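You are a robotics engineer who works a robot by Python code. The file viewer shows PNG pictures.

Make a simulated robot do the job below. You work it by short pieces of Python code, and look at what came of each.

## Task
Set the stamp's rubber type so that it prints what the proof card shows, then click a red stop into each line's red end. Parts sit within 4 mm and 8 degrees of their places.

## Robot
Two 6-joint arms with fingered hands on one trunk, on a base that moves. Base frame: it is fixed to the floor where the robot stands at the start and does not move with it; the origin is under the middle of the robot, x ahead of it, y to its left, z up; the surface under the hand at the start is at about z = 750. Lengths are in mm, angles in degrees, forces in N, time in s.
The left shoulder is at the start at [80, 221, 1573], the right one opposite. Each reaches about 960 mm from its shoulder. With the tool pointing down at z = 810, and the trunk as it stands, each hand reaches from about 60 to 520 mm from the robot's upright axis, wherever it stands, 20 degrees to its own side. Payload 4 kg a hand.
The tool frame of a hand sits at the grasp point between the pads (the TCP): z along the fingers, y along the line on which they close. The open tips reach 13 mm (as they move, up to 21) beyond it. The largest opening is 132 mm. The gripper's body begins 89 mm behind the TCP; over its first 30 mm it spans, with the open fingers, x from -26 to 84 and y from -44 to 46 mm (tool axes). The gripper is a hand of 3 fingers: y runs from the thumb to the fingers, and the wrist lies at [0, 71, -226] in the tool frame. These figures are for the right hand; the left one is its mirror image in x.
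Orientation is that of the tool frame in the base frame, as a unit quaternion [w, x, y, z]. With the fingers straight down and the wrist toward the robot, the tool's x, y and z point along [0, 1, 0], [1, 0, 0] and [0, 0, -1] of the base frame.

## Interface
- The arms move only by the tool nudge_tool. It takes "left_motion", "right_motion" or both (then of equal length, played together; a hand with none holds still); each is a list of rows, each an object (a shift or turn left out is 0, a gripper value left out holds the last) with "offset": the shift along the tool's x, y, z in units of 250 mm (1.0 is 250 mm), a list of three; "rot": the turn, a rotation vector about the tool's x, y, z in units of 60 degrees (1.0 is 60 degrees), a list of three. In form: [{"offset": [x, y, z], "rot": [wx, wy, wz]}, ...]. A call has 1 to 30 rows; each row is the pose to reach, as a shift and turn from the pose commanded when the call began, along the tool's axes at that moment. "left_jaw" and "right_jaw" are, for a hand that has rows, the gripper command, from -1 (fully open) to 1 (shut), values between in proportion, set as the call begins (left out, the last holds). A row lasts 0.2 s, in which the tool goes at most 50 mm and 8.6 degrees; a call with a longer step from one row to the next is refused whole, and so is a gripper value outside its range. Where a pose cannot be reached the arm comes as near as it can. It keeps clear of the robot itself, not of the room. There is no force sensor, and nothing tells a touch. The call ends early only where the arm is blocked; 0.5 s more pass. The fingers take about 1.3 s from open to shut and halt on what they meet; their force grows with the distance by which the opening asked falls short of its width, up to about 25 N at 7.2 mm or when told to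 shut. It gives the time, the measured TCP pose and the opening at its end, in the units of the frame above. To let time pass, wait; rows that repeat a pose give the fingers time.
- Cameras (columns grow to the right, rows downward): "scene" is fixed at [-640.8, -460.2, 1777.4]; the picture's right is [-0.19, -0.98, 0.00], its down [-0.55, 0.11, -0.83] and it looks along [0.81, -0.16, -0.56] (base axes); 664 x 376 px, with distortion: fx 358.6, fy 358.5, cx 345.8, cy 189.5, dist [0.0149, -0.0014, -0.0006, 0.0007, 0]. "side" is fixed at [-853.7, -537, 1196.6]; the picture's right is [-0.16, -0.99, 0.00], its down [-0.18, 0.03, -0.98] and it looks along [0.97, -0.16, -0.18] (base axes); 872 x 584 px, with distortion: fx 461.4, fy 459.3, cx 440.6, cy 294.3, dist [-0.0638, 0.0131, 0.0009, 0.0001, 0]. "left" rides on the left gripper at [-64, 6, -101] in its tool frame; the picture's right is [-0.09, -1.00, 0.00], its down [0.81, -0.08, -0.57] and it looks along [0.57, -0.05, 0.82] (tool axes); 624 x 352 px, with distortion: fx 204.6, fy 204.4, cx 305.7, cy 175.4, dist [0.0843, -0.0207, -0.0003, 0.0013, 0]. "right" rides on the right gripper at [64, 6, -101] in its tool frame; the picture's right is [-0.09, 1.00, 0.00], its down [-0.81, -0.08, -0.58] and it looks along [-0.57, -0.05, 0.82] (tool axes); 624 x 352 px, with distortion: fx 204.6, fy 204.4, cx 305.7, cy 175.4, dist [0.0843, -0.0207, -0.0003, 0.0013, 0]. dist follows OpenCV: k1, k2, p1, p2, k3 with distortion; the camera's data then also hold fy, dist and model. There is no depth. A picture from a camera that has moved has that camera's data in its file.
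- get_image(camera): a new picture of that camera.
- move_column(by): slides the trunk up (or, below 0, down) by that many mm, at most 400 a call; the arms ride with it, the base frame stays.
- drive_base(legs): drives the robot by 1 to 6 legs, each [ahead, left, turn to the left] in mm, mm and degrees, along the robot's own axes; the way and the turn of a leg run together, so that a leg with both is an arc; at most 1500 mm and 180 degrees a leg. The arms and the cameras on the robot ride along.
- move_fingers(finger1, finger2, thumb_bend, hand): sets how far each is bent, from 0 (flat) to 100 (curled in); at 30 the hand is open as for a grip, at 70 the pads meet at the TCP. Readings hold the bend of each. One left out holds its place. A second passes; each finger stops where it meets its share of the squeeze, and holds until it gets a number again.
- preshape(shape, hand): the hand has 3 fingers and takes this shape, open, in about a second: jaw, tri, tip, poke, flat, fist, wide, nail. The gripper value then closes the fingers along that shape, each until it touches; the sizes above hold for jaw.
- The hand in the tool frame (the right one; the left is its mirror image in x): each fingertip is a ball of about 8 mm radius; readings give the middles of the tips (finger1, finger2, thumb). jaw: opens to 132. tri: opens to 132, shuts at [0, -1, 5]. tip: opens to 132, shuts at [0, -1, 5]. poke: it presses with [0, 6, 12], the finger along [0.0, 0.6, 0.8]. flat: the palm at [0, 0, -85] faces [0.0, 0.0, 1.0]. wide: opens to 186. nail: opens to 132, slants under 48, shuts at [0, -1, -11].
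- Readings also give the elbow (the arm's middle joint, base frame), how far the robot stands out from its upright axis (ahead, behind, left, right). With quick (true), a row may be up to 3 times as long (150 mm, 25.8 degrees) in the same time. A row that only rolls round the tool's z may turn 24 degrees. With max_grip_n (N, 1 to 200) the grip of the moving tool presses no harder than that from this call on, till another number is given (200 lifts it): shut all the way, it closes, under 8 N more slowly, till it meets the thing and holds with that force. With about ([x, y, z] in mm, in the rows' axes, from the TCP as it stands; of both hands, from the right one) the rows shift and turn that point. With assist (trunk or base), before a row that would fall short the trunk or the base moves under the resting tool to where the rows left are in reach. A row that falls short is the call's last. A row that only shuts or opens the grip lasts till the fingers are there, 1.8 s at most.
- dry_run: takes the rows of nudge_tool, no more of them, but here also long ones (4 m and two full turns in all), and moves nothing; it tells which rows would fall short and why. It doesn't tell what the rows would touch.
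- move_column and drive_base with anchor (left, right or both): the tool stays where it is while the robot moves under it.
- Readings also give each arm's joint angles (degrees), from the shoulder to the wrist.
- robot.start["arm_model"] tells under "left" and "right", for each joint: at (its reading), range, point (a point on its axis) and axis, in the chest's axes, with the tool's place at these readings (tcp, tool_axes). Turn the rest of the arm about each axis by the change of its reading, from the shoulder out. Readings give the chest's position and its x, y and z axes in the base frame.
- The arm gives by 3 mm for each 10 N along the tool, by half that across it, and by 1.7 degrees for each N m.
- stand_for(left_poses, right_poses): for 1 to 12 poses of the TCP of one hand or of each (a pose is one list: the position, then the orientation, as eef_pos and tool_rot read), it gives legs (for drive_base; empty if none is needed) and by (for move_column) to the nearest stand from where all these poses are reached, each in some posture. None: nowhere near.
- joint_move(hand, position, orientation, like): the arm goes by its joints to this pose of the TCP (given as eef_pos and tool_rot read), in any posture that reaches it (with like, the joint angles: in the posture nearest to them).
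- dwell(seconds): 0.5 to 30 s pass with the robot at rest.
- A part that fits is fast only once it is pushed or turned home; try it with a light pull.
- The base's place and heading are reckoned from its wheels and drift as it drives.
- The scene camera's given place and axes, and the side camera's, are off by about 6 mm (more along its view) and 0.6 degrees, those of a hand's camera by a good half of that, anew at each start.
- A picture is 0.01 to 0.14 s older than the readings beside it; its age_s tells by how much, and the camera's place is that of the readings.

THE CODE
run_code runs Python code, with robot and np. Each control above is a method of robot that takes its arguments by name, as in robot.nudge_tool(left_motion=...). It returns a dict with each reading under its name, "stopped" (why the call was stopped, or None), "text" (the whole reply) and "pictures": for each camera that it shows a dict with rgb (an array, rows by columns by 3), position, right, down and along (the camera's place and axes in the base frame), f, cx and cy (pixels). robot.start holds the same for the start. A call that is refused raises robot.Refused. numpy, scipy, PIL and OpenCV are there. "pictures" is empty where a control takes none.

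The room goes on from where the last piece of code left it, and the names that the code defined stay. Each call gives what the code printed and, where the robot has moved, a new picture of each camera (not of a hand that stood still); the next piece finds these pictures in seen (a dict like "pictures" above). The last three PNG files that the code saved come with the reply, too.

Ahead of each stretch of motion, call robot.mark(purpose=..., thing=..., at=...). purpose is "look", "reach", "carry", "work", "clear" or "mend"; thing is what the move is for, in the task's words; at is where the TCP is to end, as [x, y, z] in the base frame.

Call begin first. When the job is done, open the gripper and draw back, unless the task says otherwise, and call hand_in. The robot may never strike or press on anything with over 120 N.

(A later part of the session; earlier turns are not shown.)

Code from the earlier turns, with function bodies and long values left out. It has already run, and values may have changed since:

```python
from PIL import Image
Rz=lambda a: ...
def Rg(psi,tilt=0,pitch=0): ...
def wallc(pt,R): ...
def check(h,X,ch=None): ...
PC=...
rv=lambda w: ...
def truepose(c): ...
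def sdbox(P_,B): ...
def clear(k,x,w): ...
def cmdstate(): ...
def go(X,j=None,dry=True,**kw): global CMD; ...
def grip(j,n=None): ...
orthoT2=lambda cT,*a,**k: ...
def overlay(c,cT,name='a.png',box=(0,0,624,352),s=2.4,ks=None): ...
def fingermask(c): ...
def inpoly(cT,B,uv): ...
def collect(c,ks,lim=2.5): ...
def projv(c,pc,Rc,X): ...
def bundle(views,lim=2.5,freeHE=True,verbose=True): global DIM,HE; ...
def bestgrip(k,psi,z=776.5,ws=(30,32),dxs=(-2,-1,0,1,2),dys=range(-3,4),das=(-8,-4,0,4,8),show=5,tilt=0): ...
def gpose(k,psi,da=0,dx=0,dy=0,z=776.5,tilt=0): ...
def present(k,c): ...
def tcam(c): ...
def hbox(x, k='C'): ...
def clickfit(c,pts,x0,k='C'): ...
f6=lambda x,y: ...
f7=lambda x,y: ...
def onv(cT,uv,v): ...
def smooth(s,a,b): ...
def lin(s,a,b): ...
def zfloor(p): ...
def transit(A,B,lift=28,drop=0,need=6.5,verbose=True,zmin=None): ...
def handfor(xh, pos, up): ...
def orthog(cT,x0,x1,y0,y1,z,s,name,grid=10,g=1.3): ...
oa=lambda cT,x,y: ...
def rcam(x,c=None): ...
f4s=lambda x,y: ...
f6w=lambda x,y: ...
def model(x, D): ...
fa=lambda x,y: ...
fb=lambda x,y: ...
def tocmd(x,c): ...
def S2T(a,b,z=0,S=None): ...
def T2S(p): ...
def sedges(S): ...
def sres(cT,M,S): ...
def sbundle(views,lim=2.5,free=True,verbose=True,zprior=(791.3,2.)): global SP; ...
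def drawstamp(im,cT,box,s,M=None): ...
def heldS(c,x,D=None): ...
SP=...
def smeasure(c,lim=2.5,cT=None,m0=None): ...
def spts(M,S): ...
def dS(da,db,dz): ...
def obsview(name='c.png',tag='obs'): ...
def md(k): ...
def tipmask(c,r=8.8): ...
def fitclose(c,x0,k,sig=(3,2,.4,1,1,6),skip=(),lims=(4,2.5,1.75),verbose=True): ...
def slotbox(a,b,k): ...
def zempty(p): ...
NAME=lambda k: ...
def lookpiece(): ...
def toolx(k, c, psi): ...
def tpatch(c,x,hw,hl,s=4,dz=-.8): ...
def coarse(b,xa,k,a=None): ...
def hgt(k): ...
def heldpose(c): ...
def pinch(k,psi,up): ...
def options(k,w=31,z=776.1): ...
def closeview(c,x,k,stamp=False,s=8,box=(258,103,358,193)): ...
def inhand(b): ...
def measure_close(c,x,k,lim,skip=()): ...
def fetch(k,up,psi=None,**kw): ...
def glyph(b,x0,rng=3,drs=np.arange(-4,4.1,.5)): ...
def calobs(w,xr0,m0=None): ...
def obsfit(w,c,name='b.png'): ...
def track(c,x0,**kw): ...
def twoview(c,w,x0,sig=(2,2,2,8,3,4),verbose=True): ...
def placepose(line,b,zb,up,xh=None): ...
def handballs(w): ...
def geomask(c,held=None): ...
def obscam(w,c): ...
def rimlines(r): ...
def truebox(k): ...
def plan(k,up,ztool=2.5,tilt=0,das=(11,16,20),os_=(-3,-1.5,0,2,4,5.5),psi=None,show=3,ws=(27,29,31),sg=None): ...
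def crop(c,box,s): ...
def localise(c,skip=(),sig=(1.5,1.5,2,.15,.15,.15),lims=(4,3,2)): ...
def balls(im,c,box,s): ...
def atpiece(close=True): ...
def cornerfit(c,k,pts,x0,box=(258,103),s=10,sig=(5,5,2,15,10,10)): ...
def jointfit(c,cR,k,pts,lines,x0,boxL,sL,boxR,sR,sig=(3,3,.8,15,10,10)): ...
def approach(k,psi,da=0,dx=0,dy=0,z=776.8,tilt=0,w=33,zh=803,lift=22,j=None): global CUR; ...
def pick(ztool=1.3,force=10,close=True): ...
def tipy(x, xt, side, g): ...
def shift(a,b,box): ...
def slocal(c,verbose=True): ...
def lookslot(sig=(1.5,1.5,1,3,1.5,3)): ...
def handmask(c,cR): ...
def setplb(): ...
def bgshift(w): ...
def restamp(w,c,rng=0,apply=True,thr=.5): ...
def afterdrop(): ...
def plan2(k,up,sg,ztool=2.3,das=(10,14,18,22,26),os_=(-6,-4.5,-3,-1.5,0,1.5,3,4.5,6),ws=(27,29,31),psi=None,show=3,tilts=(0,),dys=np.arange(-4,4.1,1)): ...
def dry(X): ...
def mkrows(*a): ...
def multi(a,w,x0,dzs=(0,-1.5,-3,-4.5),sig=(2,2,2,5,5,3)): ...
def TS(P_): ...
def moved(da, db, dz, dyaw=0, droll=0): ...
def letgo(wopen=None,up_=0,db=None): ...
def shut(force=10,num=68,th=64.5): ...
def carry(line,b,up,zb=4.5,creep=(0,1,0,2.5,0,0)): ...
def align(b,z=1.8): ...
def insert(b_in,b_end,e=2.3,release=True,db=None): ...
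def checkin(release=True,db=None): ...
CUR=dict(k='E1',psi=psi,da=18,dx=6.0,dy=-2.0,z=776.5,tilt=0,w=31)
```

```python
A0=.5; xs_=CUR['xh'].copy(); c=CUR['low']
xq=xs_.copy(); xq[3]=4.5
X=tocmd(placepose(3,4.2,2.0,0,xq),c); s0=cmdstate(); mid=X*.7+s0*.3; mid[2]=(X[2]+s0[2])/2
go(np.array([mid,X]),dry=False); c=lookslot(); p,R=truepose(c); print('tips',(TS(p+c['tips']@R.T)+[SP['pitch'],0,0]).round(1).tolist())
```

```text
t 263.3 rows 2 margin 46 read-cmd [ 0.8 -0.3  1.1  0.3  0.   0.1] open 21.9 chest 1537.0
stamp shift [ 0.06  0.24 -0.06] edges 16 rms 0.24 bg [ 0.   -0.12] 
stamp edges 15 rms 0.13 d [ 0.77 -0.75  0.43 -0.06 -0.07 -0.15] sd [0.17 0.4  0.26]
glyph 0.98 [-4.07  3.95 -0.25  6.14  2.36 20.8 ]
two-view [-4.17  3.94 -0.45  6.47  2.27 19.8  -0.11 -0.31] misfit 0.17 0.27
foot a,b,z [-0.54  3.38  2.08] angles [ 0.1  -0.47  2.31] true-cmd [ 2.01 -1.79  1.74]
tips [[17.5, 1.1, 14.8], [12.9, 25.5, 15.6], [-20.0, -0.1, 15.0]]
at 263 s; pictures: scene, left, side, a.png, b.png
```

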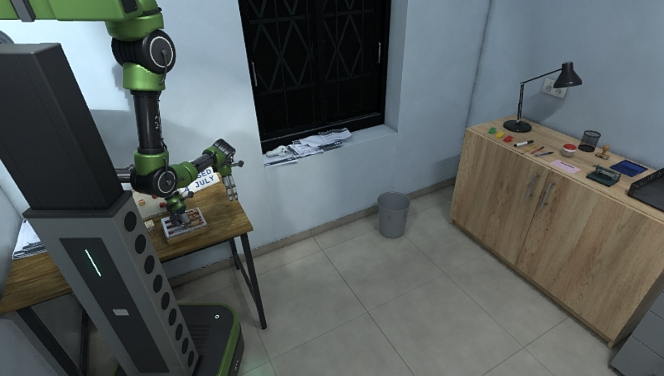

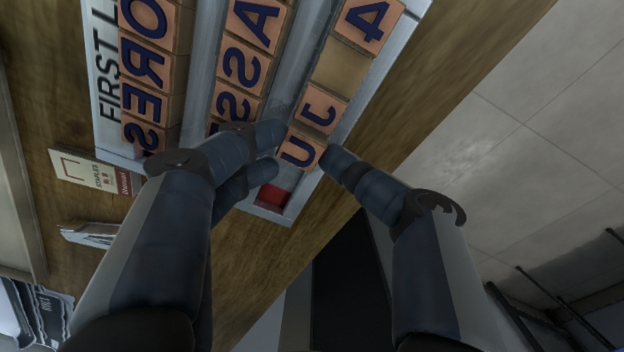

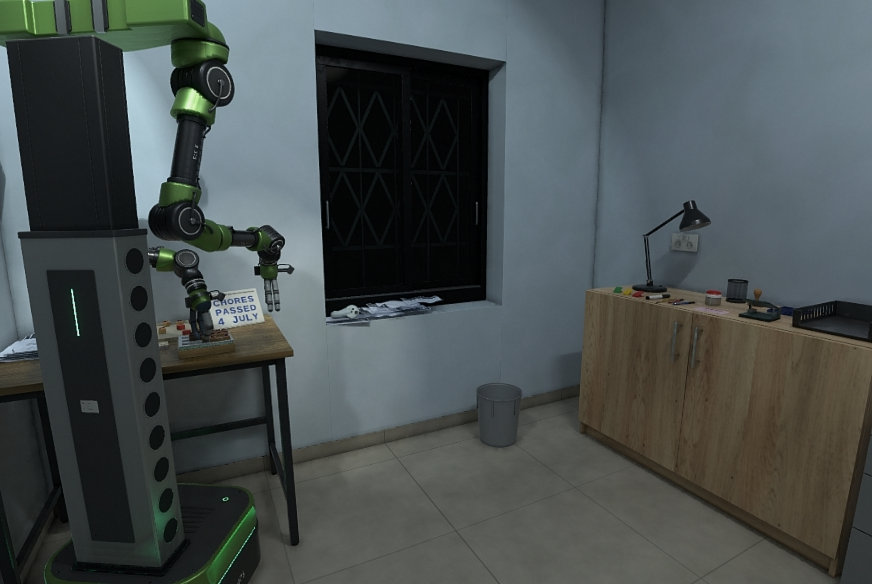

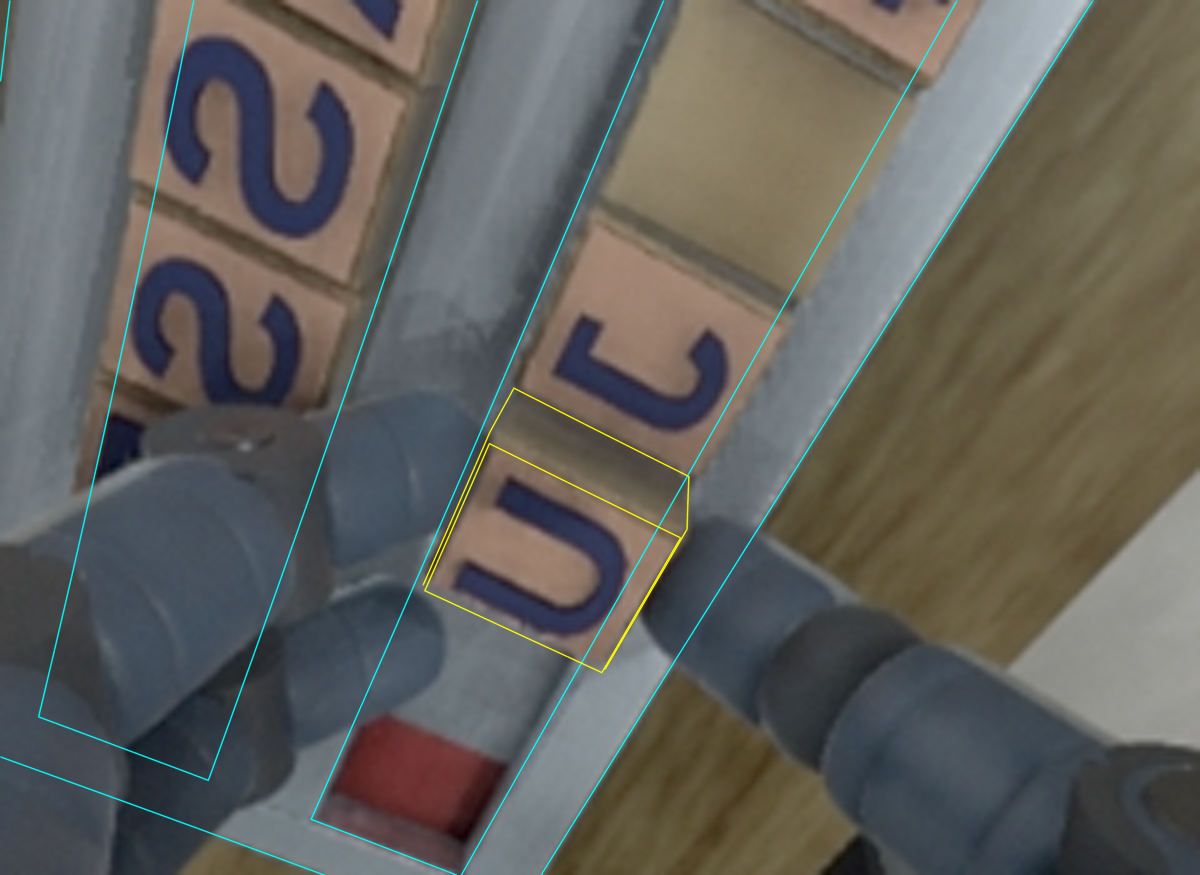

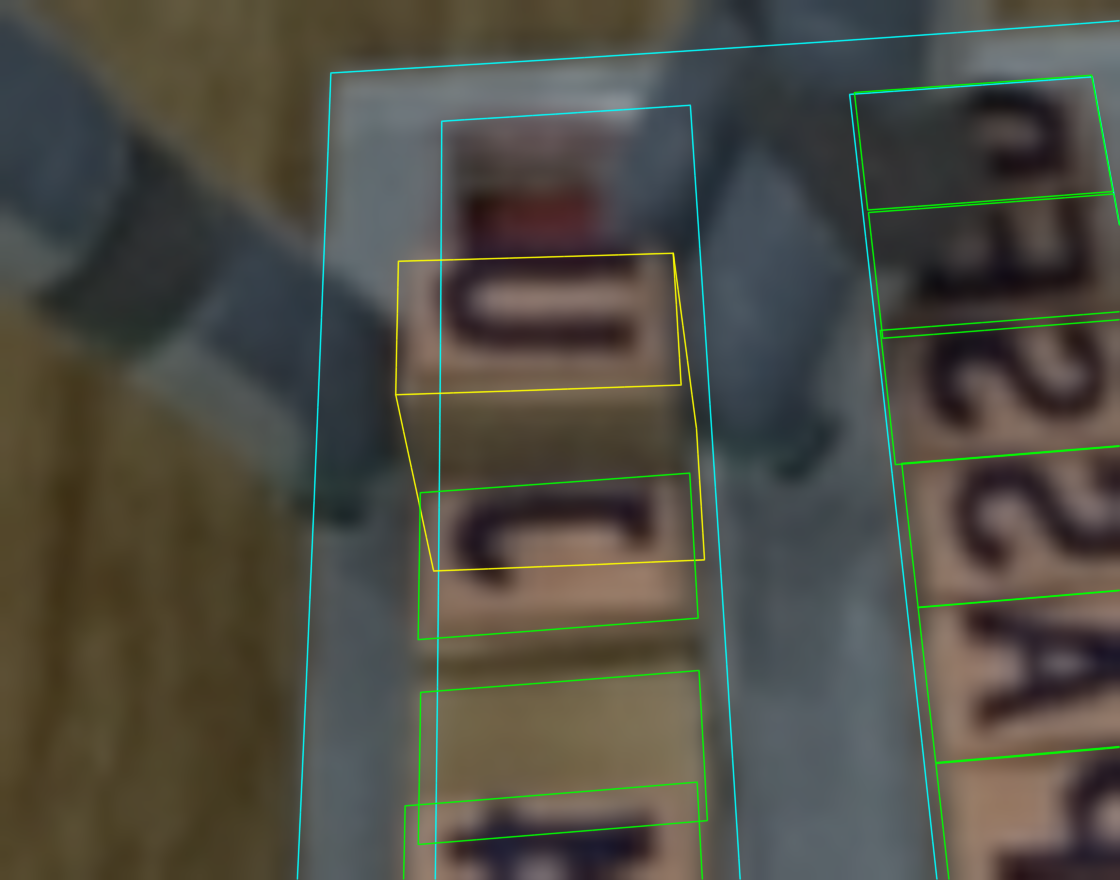

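```python
s0=cmdstate(); Rs=Rz(SP['yaw'])
X=np.array([s0+np.r_[Rs@d_,0,0,0] for d_ in ([.5,-1.8,-.8],[.55,-2.6,-2.0],[.55,-2.6,-3.1])])
go(X,dry=False); checkin(release=False)
```

```text
t 264.5 rows 3 margin 47 read-cmd [ 0.6 -0.8  1.1  0.3  0.   0.1] open 21.9 chest 1537.0
stamp shift [ 0.06  0.27 -0.11] edges 17 rms 0.22 bg [ 0.   -0.12] 
glyph 0.98 [-4.17  3.94 -0.45  6.47  2.27 20.58]
0 two-view [-4.13  3.91 -0.39  6.61  3.14 19.7  -0.17 -0.27] misfit 0.18 0.26
-2 two-view [-4.16  3.91 -0.43  6.62  3.1  19.7  -0.17 -0.29] misfit 0.18 0.26
slip [ 0.  -0.   0.1  0.1  0.9 -0.1] foot [-0.56  1.21 -1.43] angles [0.23 0.36 2.64]
NOT RELEASED
at 265 s; pictures: scene, left, side, c.png, a.png
```

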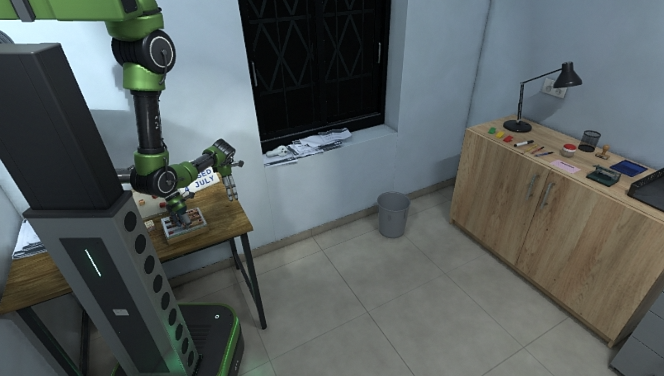

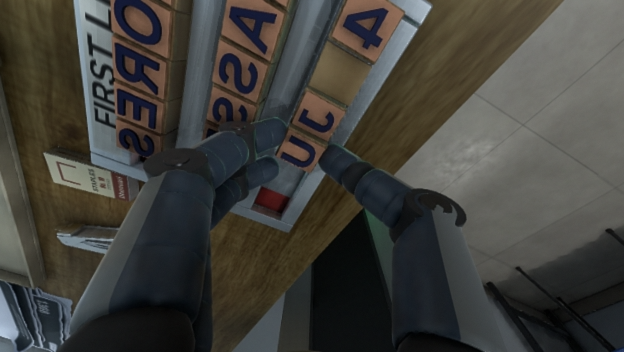

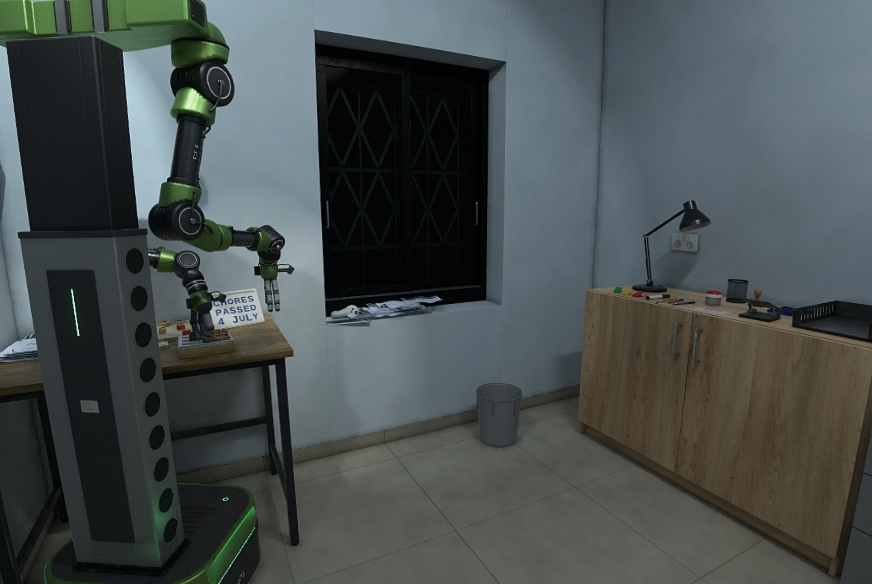

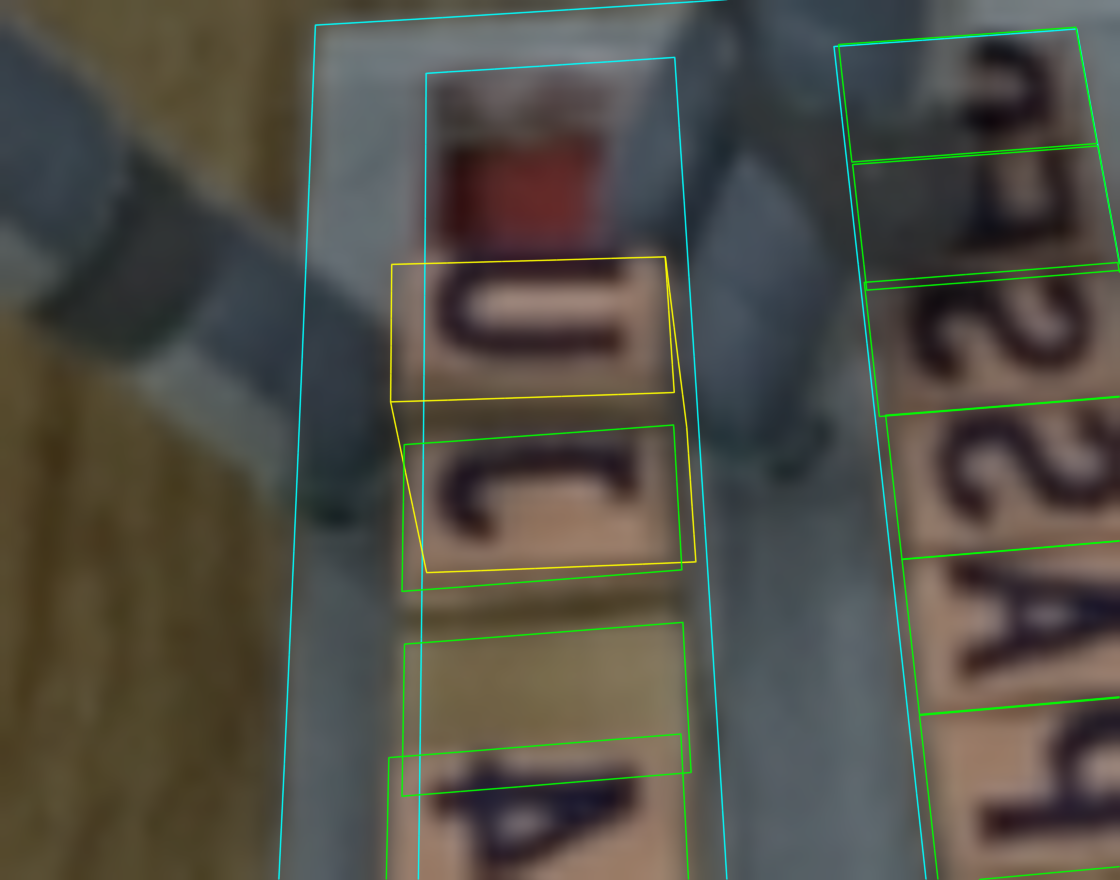

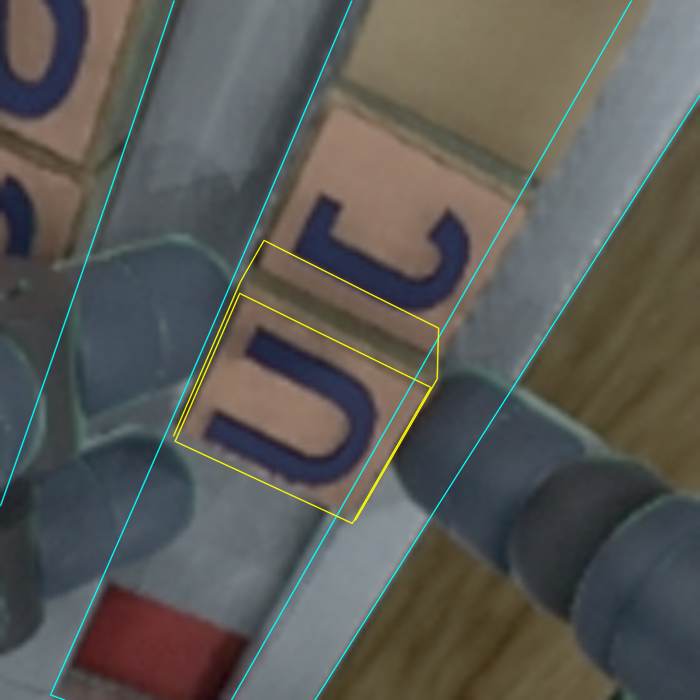

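```python
im=letgo(db=(.7,1.4)); obsview(); Image.fromarray(im).save('a.png')
```

```text
release [63.0, 61.0, 65.0] [[-12.0, 18.9, 7.1], [12.4, 23.0, 5.3], [-0.4, -16.6, 4.0]] {'finger1': 62.3, 'thumb_bend': 63.6}
t 266.1 [[-12.0, 21.9, 5.9], [12.4, 23.0, 5.3], [0.4, -20.9, 4.8]] [62.0, 61.0, 64.0]
stamp shift [ 0.15  0.45 -0.12] edges 16 rms 0.21 bg [ 0.   -0.25] 
glyph 0.98 [-2.8   2.51  5.13  3.96  2.4  19.38]
two-view [-3.41  2.56  4.15  3.9   4.54 18.57 -0.07 -0.32] misfit 0.16 0.25
set at a,b,top [-0.49  0.49 13.33] angles [1.45 2.06 0.31]
at 266 s; pictures: scene, left, side, c.png, a.png
```

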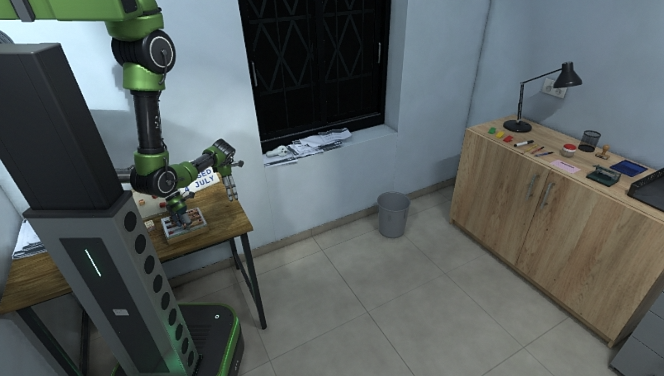

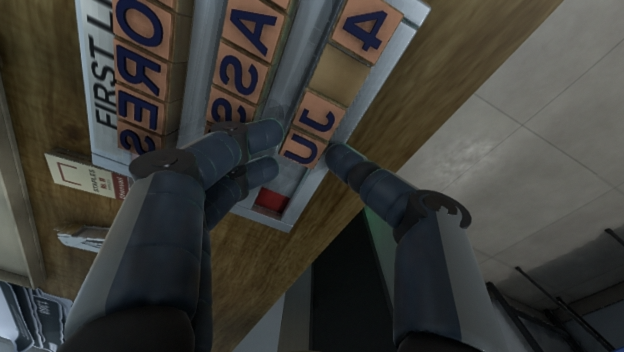

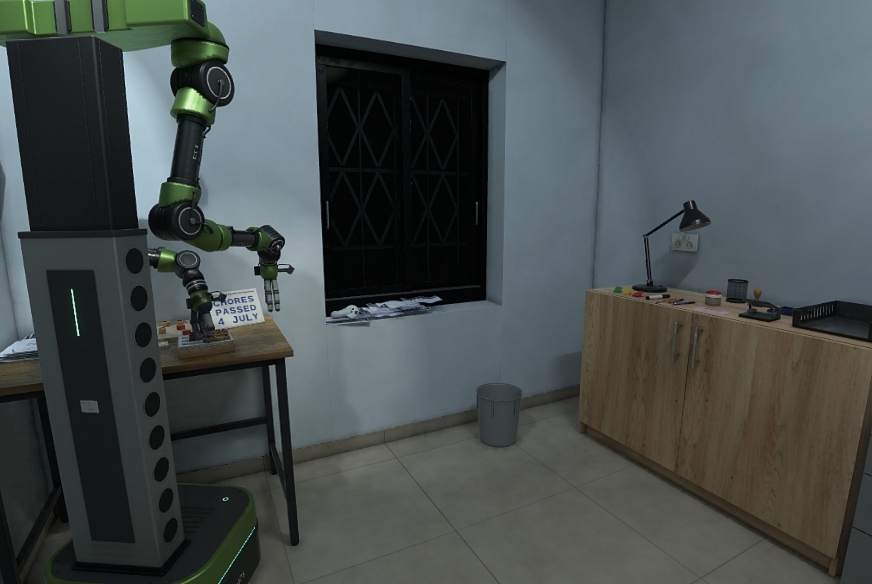

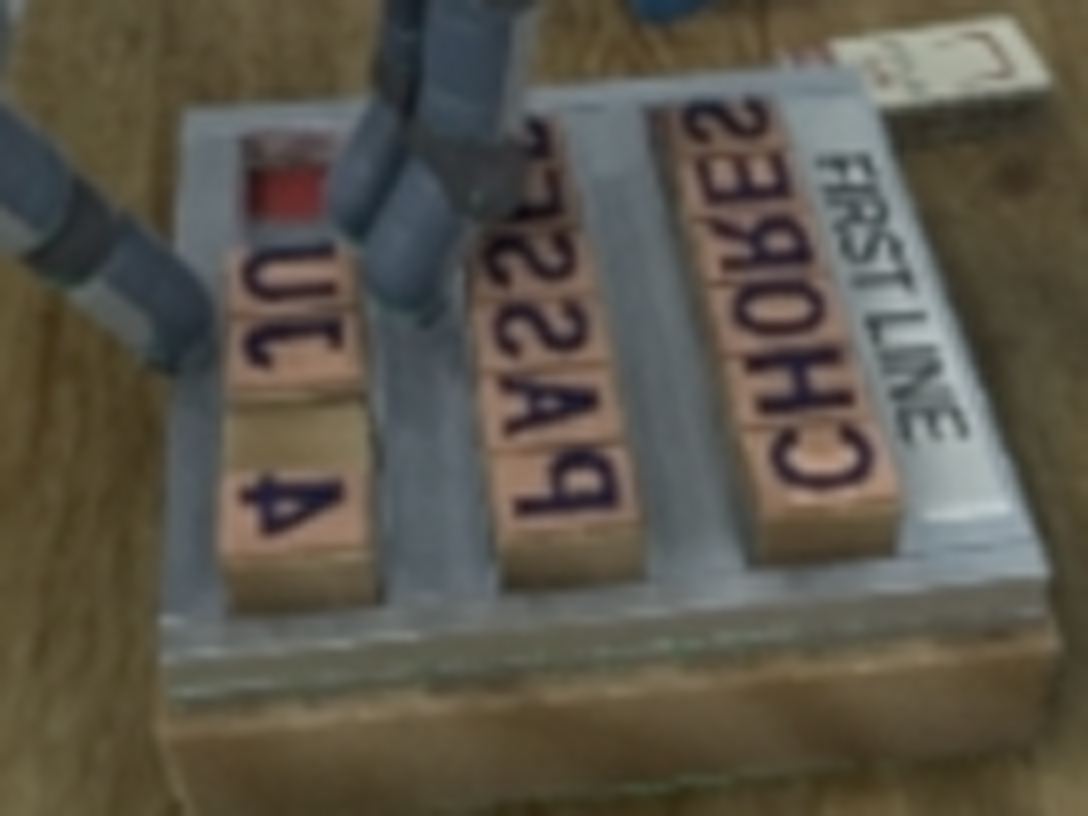

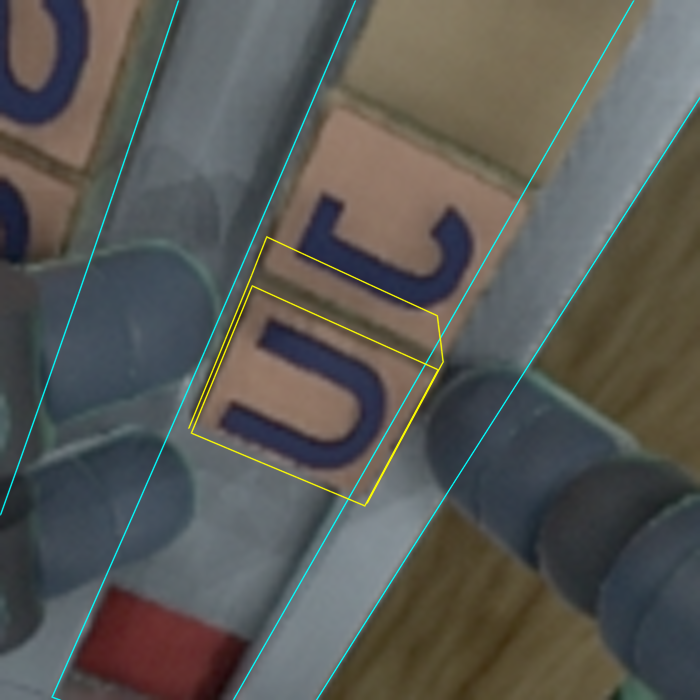

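```python
for da in (6,10,14,18):
    for dx in (5.9,9,11):
        G=gpose('L',PC['L'][2],da,dx,0,776.5,0); Hh=G.copy(); Hh[2]=803; m,q=check('left',[G,Hh]); print(da,dx,G[:4].round(),m.round(),q[:,4:].round().tolist(),'wall',round(wallc(G[:3],Rg(*G[3:]))),clear('L',G,27))
plan2('L',0,1,psi=PC['L'][2],ztool=2.3,das=(8,10,12,14),os_=(0,3,4.5,6),show=5)
```

```text
6 5.9 [1066.  -21.  776.  149.] [20. 17.] [[19.0, -30.0, 152.0], [17.0, -35.0, 155.0]] wall 13 ('rimF', -0.1)
6 9 [1065.  -24.  776.  149.] [19. 16.] [[19.0, -30.0, 153.0], [16.0, -35.0, 156.0]] wall 15 ('rimF', 0.9)
6 11 [1063.  -25.  776.  149.] [19. 16.] [[18.0, -30.0, 153.0], [16.0, -35.0, 156.0]] wall 16 ('rimF', 1.7)
10 5.9 [1066.  -21.  776.  153.] [11.  9.] [[13.0, -29.0, 161.0], [11.0, -34.0, 163.0]] wall 17 ('rimF', -0.5)
10 9 [1065.  -24.  776.  153.] [10.  8.] [[13.0, -29.0, 162.0], [11.0, -34.0, 164.0]] wall 19 ('rimF', 0.4)
10 11 [1063.  -25.  776.  153.] [10.  8.] [[12.0, -29.0, 162.0], [11.0, -34.0, 164.0]] wall 20 ('rimF', 1.2)
14 5.9 [1066.  -21.  776.  157.] [2. 1.] [[7.0, -28.0, 170.0], [6.0, -33.0, 171.0]] wall 21 ('rimF', -0.7)
14 9 [1065.  -24.  776.  157.] [1. 0.] [[6.0, -28.0, 171.0], [5.0, -33.0, 172.0]] wall 23 ('rimF', 0.1)
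14 11 [1063.  -25.  776.  157.] [ 1. -0.] [[6.0, -28.0, 171.0], [5.0, -33.0, 172.0]] wall 24 ('rimF', 0.8)
18 5.9 [1066.  -21.  776.  161.] [-7. -7.] [[0.0, -28.0, 179.0], [0.0, -33.0, 179.0]] wall 26 ('rimF', -0.9)
18 9 [1065.  -24.  776.  161.] [-8. -8.] [[-0.0, -28.0, -180.0], [-0.0, -33.0, -180.0]] wall 28 ('rimF', -0.2)
18 11 [1063.  -25.  776.  161.] [-7. -7.] [[-1.0, -28.0, -179.0], [-1.0, -33.0, -179.0]] wall 29 ('rimF', 0.4)
L 0 0.6 {'da': 8, 'dx': 11.9, 'dy': -1.0, 'w': 27, 'ztool': 2.3, 'tilt': 0} rimF swept 1.5 own 2.3 psi 151.0 margin [14.] wall 18
L 0 0.6 {'da': 8, 'dx': 10.4, 'dy': 0.0, 'w': 27, 'ztool': 2.3, 'tilt': 0} rimF swept 1.5 own 2.1 psi 151.0 margin [14.] wall 18
L 0 0.6 {'da': 10, 'dx': 10.4, 'dy': 0.0, 'w': 27, 'ztool': 2.3, 'tilt': 0} rimF swept 1.2 own 2.0 psi 153.0 margin [10.] wall 20
L 0 0.6 {'da': 8, 'dx': 10.4, 'dy': 1.0, 'w': 29, 'ztool': 2.3, 'tilt': 0} rimF swept 1.4 own 2.1 psi 151.0 margin [14.] wall 19
L 0 0.6 {'da': 8, 'dx': 11.9, 'dy': 0.0, 'w': 29, 'ztool': 2.3, 'tilt': 0} rimF swept 1.5 own 3.1 psi 151.0 margin [14.] wall 19
at 266 s; pictures: none, as the robot has not moved
```

```python
for tilt in (-7,-4,4,7):
  for da in (14,17):
    for dx in (10,):
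        G=gpose('L',PC['L'][2],da,dx,0,776.8,tilt); Hh=G.copy(); Hh[2]=803; m,q=check('left',[G,Hh]); print(tilt,da,dx,G[:4].round(),m.round(),q[:,4:].round().tolist(),'wall',round(wallc(G[:3],Rg(*G[3:]))),clear('L',G,27))
plan2('L',0,1,psi=PC['L'][2],ztool=2.3,das=(14,16),os_=(3,4.5,6),show=4,tilts=(-4,)); plan2('L',0,1,psi=PC['L'][2],ztool=2.3,das=(14,16),os_=(3,4.5,6),show=4,tilts=(4,))
```

```text
-7 14 10 [1064.  -25.  777.  157.] [-2. -4.] [[-12.0, -28.0, -174.0], [-10.0, -33.0, -176.0]] wall 29 ('rimF', 0.7)
-7 17 10 [1064.  -25.  777.  160.] [5. 2.] [[-16.0, -29.0, -167.0], [-14.0, -34.0, -170.0]] wall 32 ('rimF', 0.4)
-4 14 10 [1064.  -25.  777.  157.] [-7. -7.] [[-4.0, -28.0, 179.0], [-3.0, -33.0, 179.0]] wall 27 ('rimF', 0.7)
-4 17 10 [1064.  -25.  777.  160.] [-1. -3.] [[-9.0, -28.0, -173.0], [-8.0, -33.0, -175.0]] wall 30 ('rimF', 0.4)
4 14 10 [1064.  -24.  777.  157.] [9. 6.] [[16.0, -29.0, 163.0], [14.0, -34.0, 166.0]] wall 21 ('rimF', 0.6)
4 17 10 [1064.  -24.  777.  160.] [2. 0.] [[11.0, -28.0, 170.0], [10.0, -33.0, 172.0]] wall 25 ('rimF', 0.4)
7 14 10 [1064.  -24.  777.  157.] [14. 11.] [[23.0, -30.0, 158.0], [20.0, -35.0, 161.0]] wall 19 ('rimF', 0.6)
7 17 10 [1064.  -24.  777.  160.] [8. 5.] [[18.0, -29.0, 164.0], [16.0, -34.0, 167.0]] wall 23 ('rimF', 0.4)
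L 0 0.4 {'da': 14, 'dx': 10.4, 'dy': 0.0, 'w': 27, 'ztool': 2.3, 'tilt': -4} rimF swept 0.8 own 1.6 psi 157.0 margin [-8.] wall 27
L 0 0.3 {'da': 16, 'dx': 10.4, 'dy': 0.0, 'w': 27, 'ztool': 2.3, 'tilt': -4} rimF swept 0.7 own 1.4 psi 159.0 margin [-4.] wall 29
L 0 0.3 {'da': 14, 'dx': 11.9, 'dy': -1.0, 'w': 27, 'ztool': 2.3, 'tilt': -4} rimF swept 0.9 own 2.6 psi 157.0 margin [-8.] wall 27
L 0 0.3 {'da': 14, 'dx': 11.9, 'dy': 0.0, 'w': 27, 'ztool': 2.3, 'tilt': -4} rimF swept 1.4 own 1.6 psi 157.0 margin [-8.] wall 28
L 0 0.3 {'da': 14, 'dx': 10.4, 'dy': 0.0, 'w': 27, 'ztool': 2.3, 'tilt': 4} rimF swept 0.8 own 1.6 psi 157.0 margin [9.] wall 21
L 0 0.3 {'da': 16, 'dx': 10.4, 'dy': 0.0, 'w': 27, 'ztool': 2.3, 'tilt': 4} rimF swept 0.7 own 1.4 psi 159.0 margin [4.] wall 24
L 0 0.3 {'da': 14, 'dx': 11.9, 'dy': -1.0, 'w': 27, 'ztool': 2.3, 'tilt': 4} rimF swept 0.9 own 2.6 psi 157.0 margin [8.] wall 21
L 0 0.3 {'da': 14, 'dx': 11.9, 'dy': 0.0, 'w': 27, 'ztool': 2.3, 'tilt': 4} rimF swept 1.4 own 1.6 psi 157.0 margin [8.] wall 22
at 266 s; pictures: none, as the robot has not moved
```

```python
fetch('L',0,psi=PC['L'][2],da=12,dx=10.6,dy=0.2,w=28,ztool=1.9,tilt=3,close=False)
```

```text
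planned [1063.52  -24.43  776.44  155.24    3.      0.  ] ('rimF', 0.6)
transit (0, 1, 0, 0) margin 17.1 wall 20 rows 20
t 270.7 rows 20 margin 9 read-cmd [ 0.4 -1.4  0.8  0.3  0.3 -0.2] open 28.7 chest 1537.5
L moved [0.3 0.2 0.5] n 15 rms 0.59 true-cmd [-0.7 -1.1  0.4] d [-0.96 -0.81 -0.58  0.02 -0.11  0.22]
clearance ('rimF', 0.3)
t 272.0 rows 4 margin 9 read-cmd [ 0.2 -0.4  1.3  0.  -0.3  0.1] open 27.8 chest 1538.0
{'Y': 13, 'r1': 8, 'r2': 15, 'F': 13, '7': 4, 'B': 12} d [-0.83 -0.21 -0.12  0.03 -0.1   0.32] p0 [1065.1  -23.8  777.8] true [1064.3  -24.   777.7] sd [0.14 0.12 0.17 0.09 0.1  0.07]
in hand [-9.41 -1.59  3.32 -0.59 -2.49 10.71] n 32 rms 0.31
too high by 1.3
NOT CLOSED [-9.79 -2.15  2.73 -0.58 -2.48 11.89]
at 272 s; pictures: scene, left, side, a.png
```

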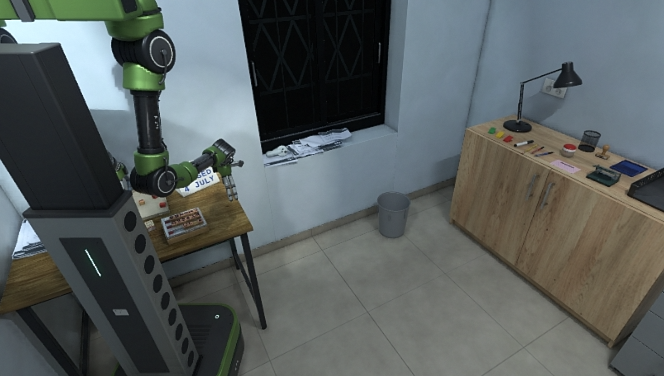

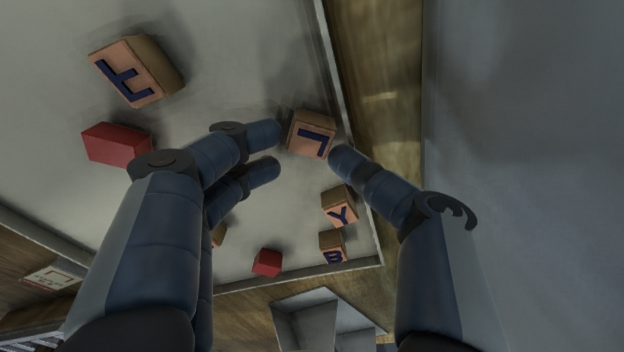

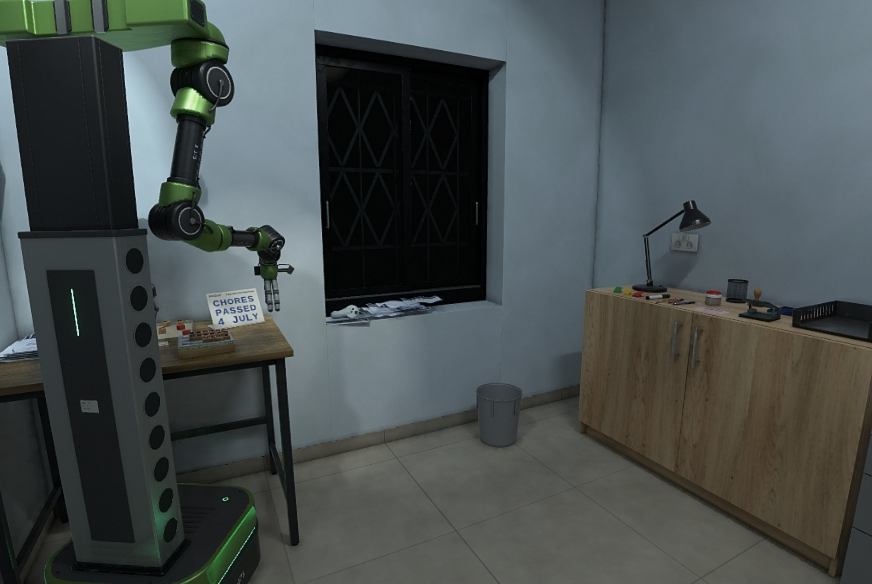

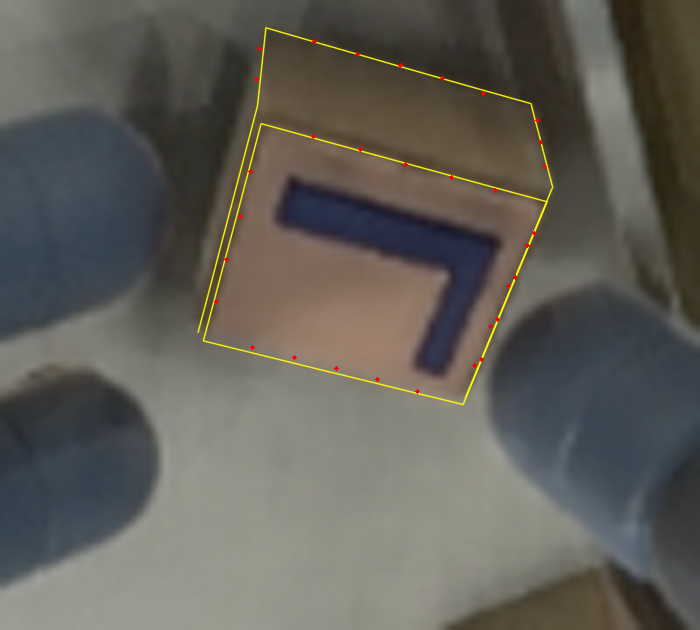

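```python
s0=cmdstate(); go(np.array([s0+np.r_[Rg(*s0[3:])@[-.4,.9,0]+[0,0,-1.1],0,0,0]]),dry=False)
CUR['G']=CUR['G']; atpiece(); print(((CUR['gv']['tips']-CUR['xh'][:3])@rv(CUR['xh'][3:])).round(1).tolist() if CUR['closed'] else '')
```

```text
t 272.8 rows 1 margin 12 read-cmd [ 0.  -0.3  2.3  0.  -0.4  0.3] open 28.4 chest 1538.0
{'Y': 13, 'r1': 9, 'r2': 14, 'F': 13, '7': 5, 'B': 12} d [-1.23 -0.65 -0.78 -0.   -0.07  0.27] p0 [1064.3  -22.9  777.7] true [1063.1  -23.6  777. ] sd [0.14 0.11 0.17 0.09 0.1  0.07]
in hand [-9.5  -2.87  2.58 -0.63 -2.47 10.66] n 32 rms 0.27
too high by 0.5
t 274.2 [[-11.7, 16.6, 6.6], [11.5, 22.8, 5.3], [0.2, -18.8, 6.3]] [64.0, 61.0, 66.0]
coarse 0.99 [-9.16 -2.25  2.59 -0.63 -2.47 15.66]
in hand [-9.2  -2.25  2.67 -2.32 -2.89 16.43] n 23 rms 0.29
[[3.1, 18.6, 4.7], [27.1, 18.0, 2.3], [4.5, -18.7, 2.6]]
at 274 s; pictures: scene, left, side, a.png
```

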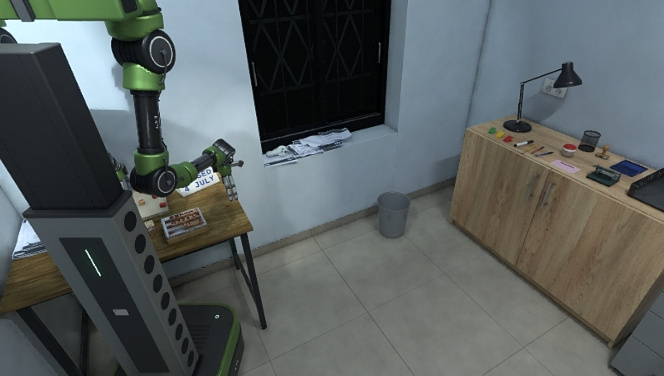

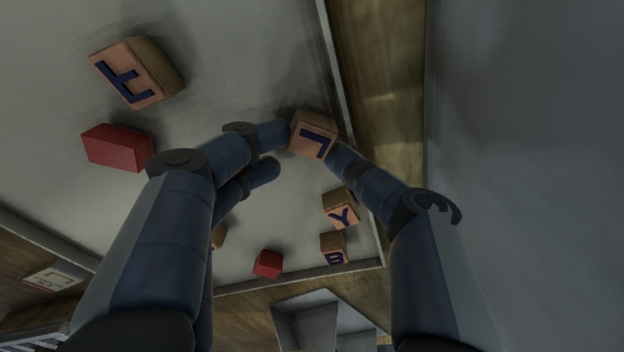

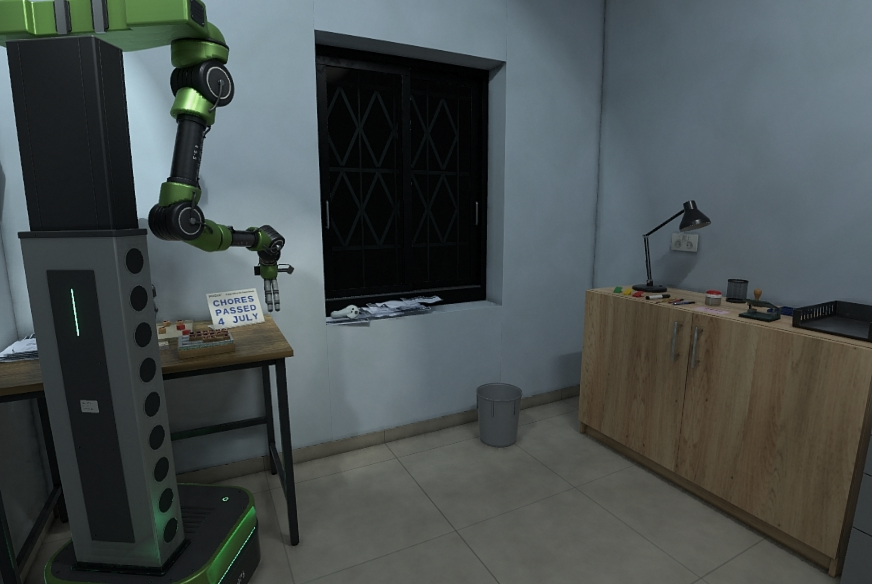

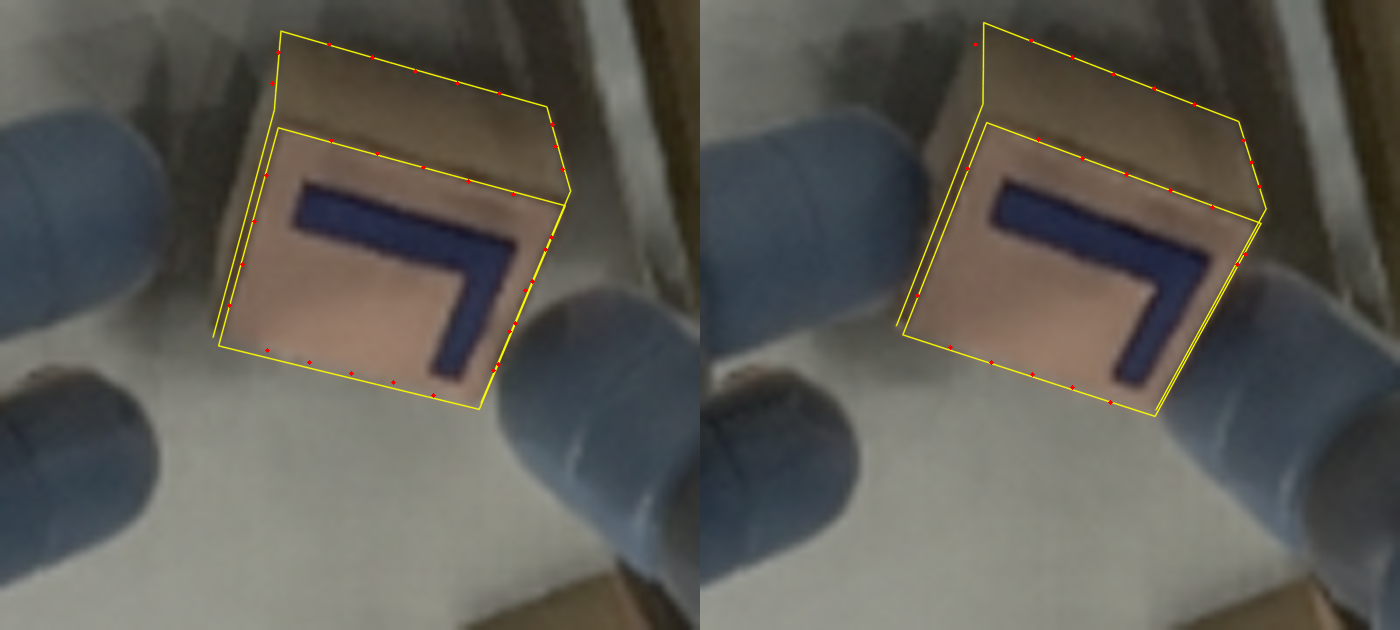

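```python
carry(3,24.8,0,zb=4.5,creep=(0,1,0,2,0,0));
```

```text
transit (0, 1, 0, 0) margin 17.8 wall 20 rows 23
t 279.2 rows 23 margin 9 read-cmd [ 1.4 -2.   1.1  0.1 -0.1 -0.3] open 22.4 chest 1537.9
stamp shift [-0.01  0.04 -0.03] edges 18 rms 0.23 bg [ 0.   -0.12] 
stamp edges 10 rms 0.12 d [ 1.12  0.35  0.03  0.01 -0.02 -0.04] sd [0.2  0.51 0.25]
glyph 0.95 [-9.42 -2.34  2.66 -0.32 -2.89 15.22]
two-view [-9.89 -2.02  1.56 -1.55 -3.3  15.53 -0.2   0.27] misfit 0.11 0.16
foot a,b,z [ 0.87 22.94  5.6 ] angles [ 0.86 -0.23 -1.71] true-cmd [ 2.31 -2.41  1.84]
[[-11.7, 16.6, 6.6], [11.5, 22.8, 5.3], [0.2, -18.8, 6.3]] [64.0, 61.0, 67.0]
at 279 s; pictures: scene, left, side, a.png, b.png
```

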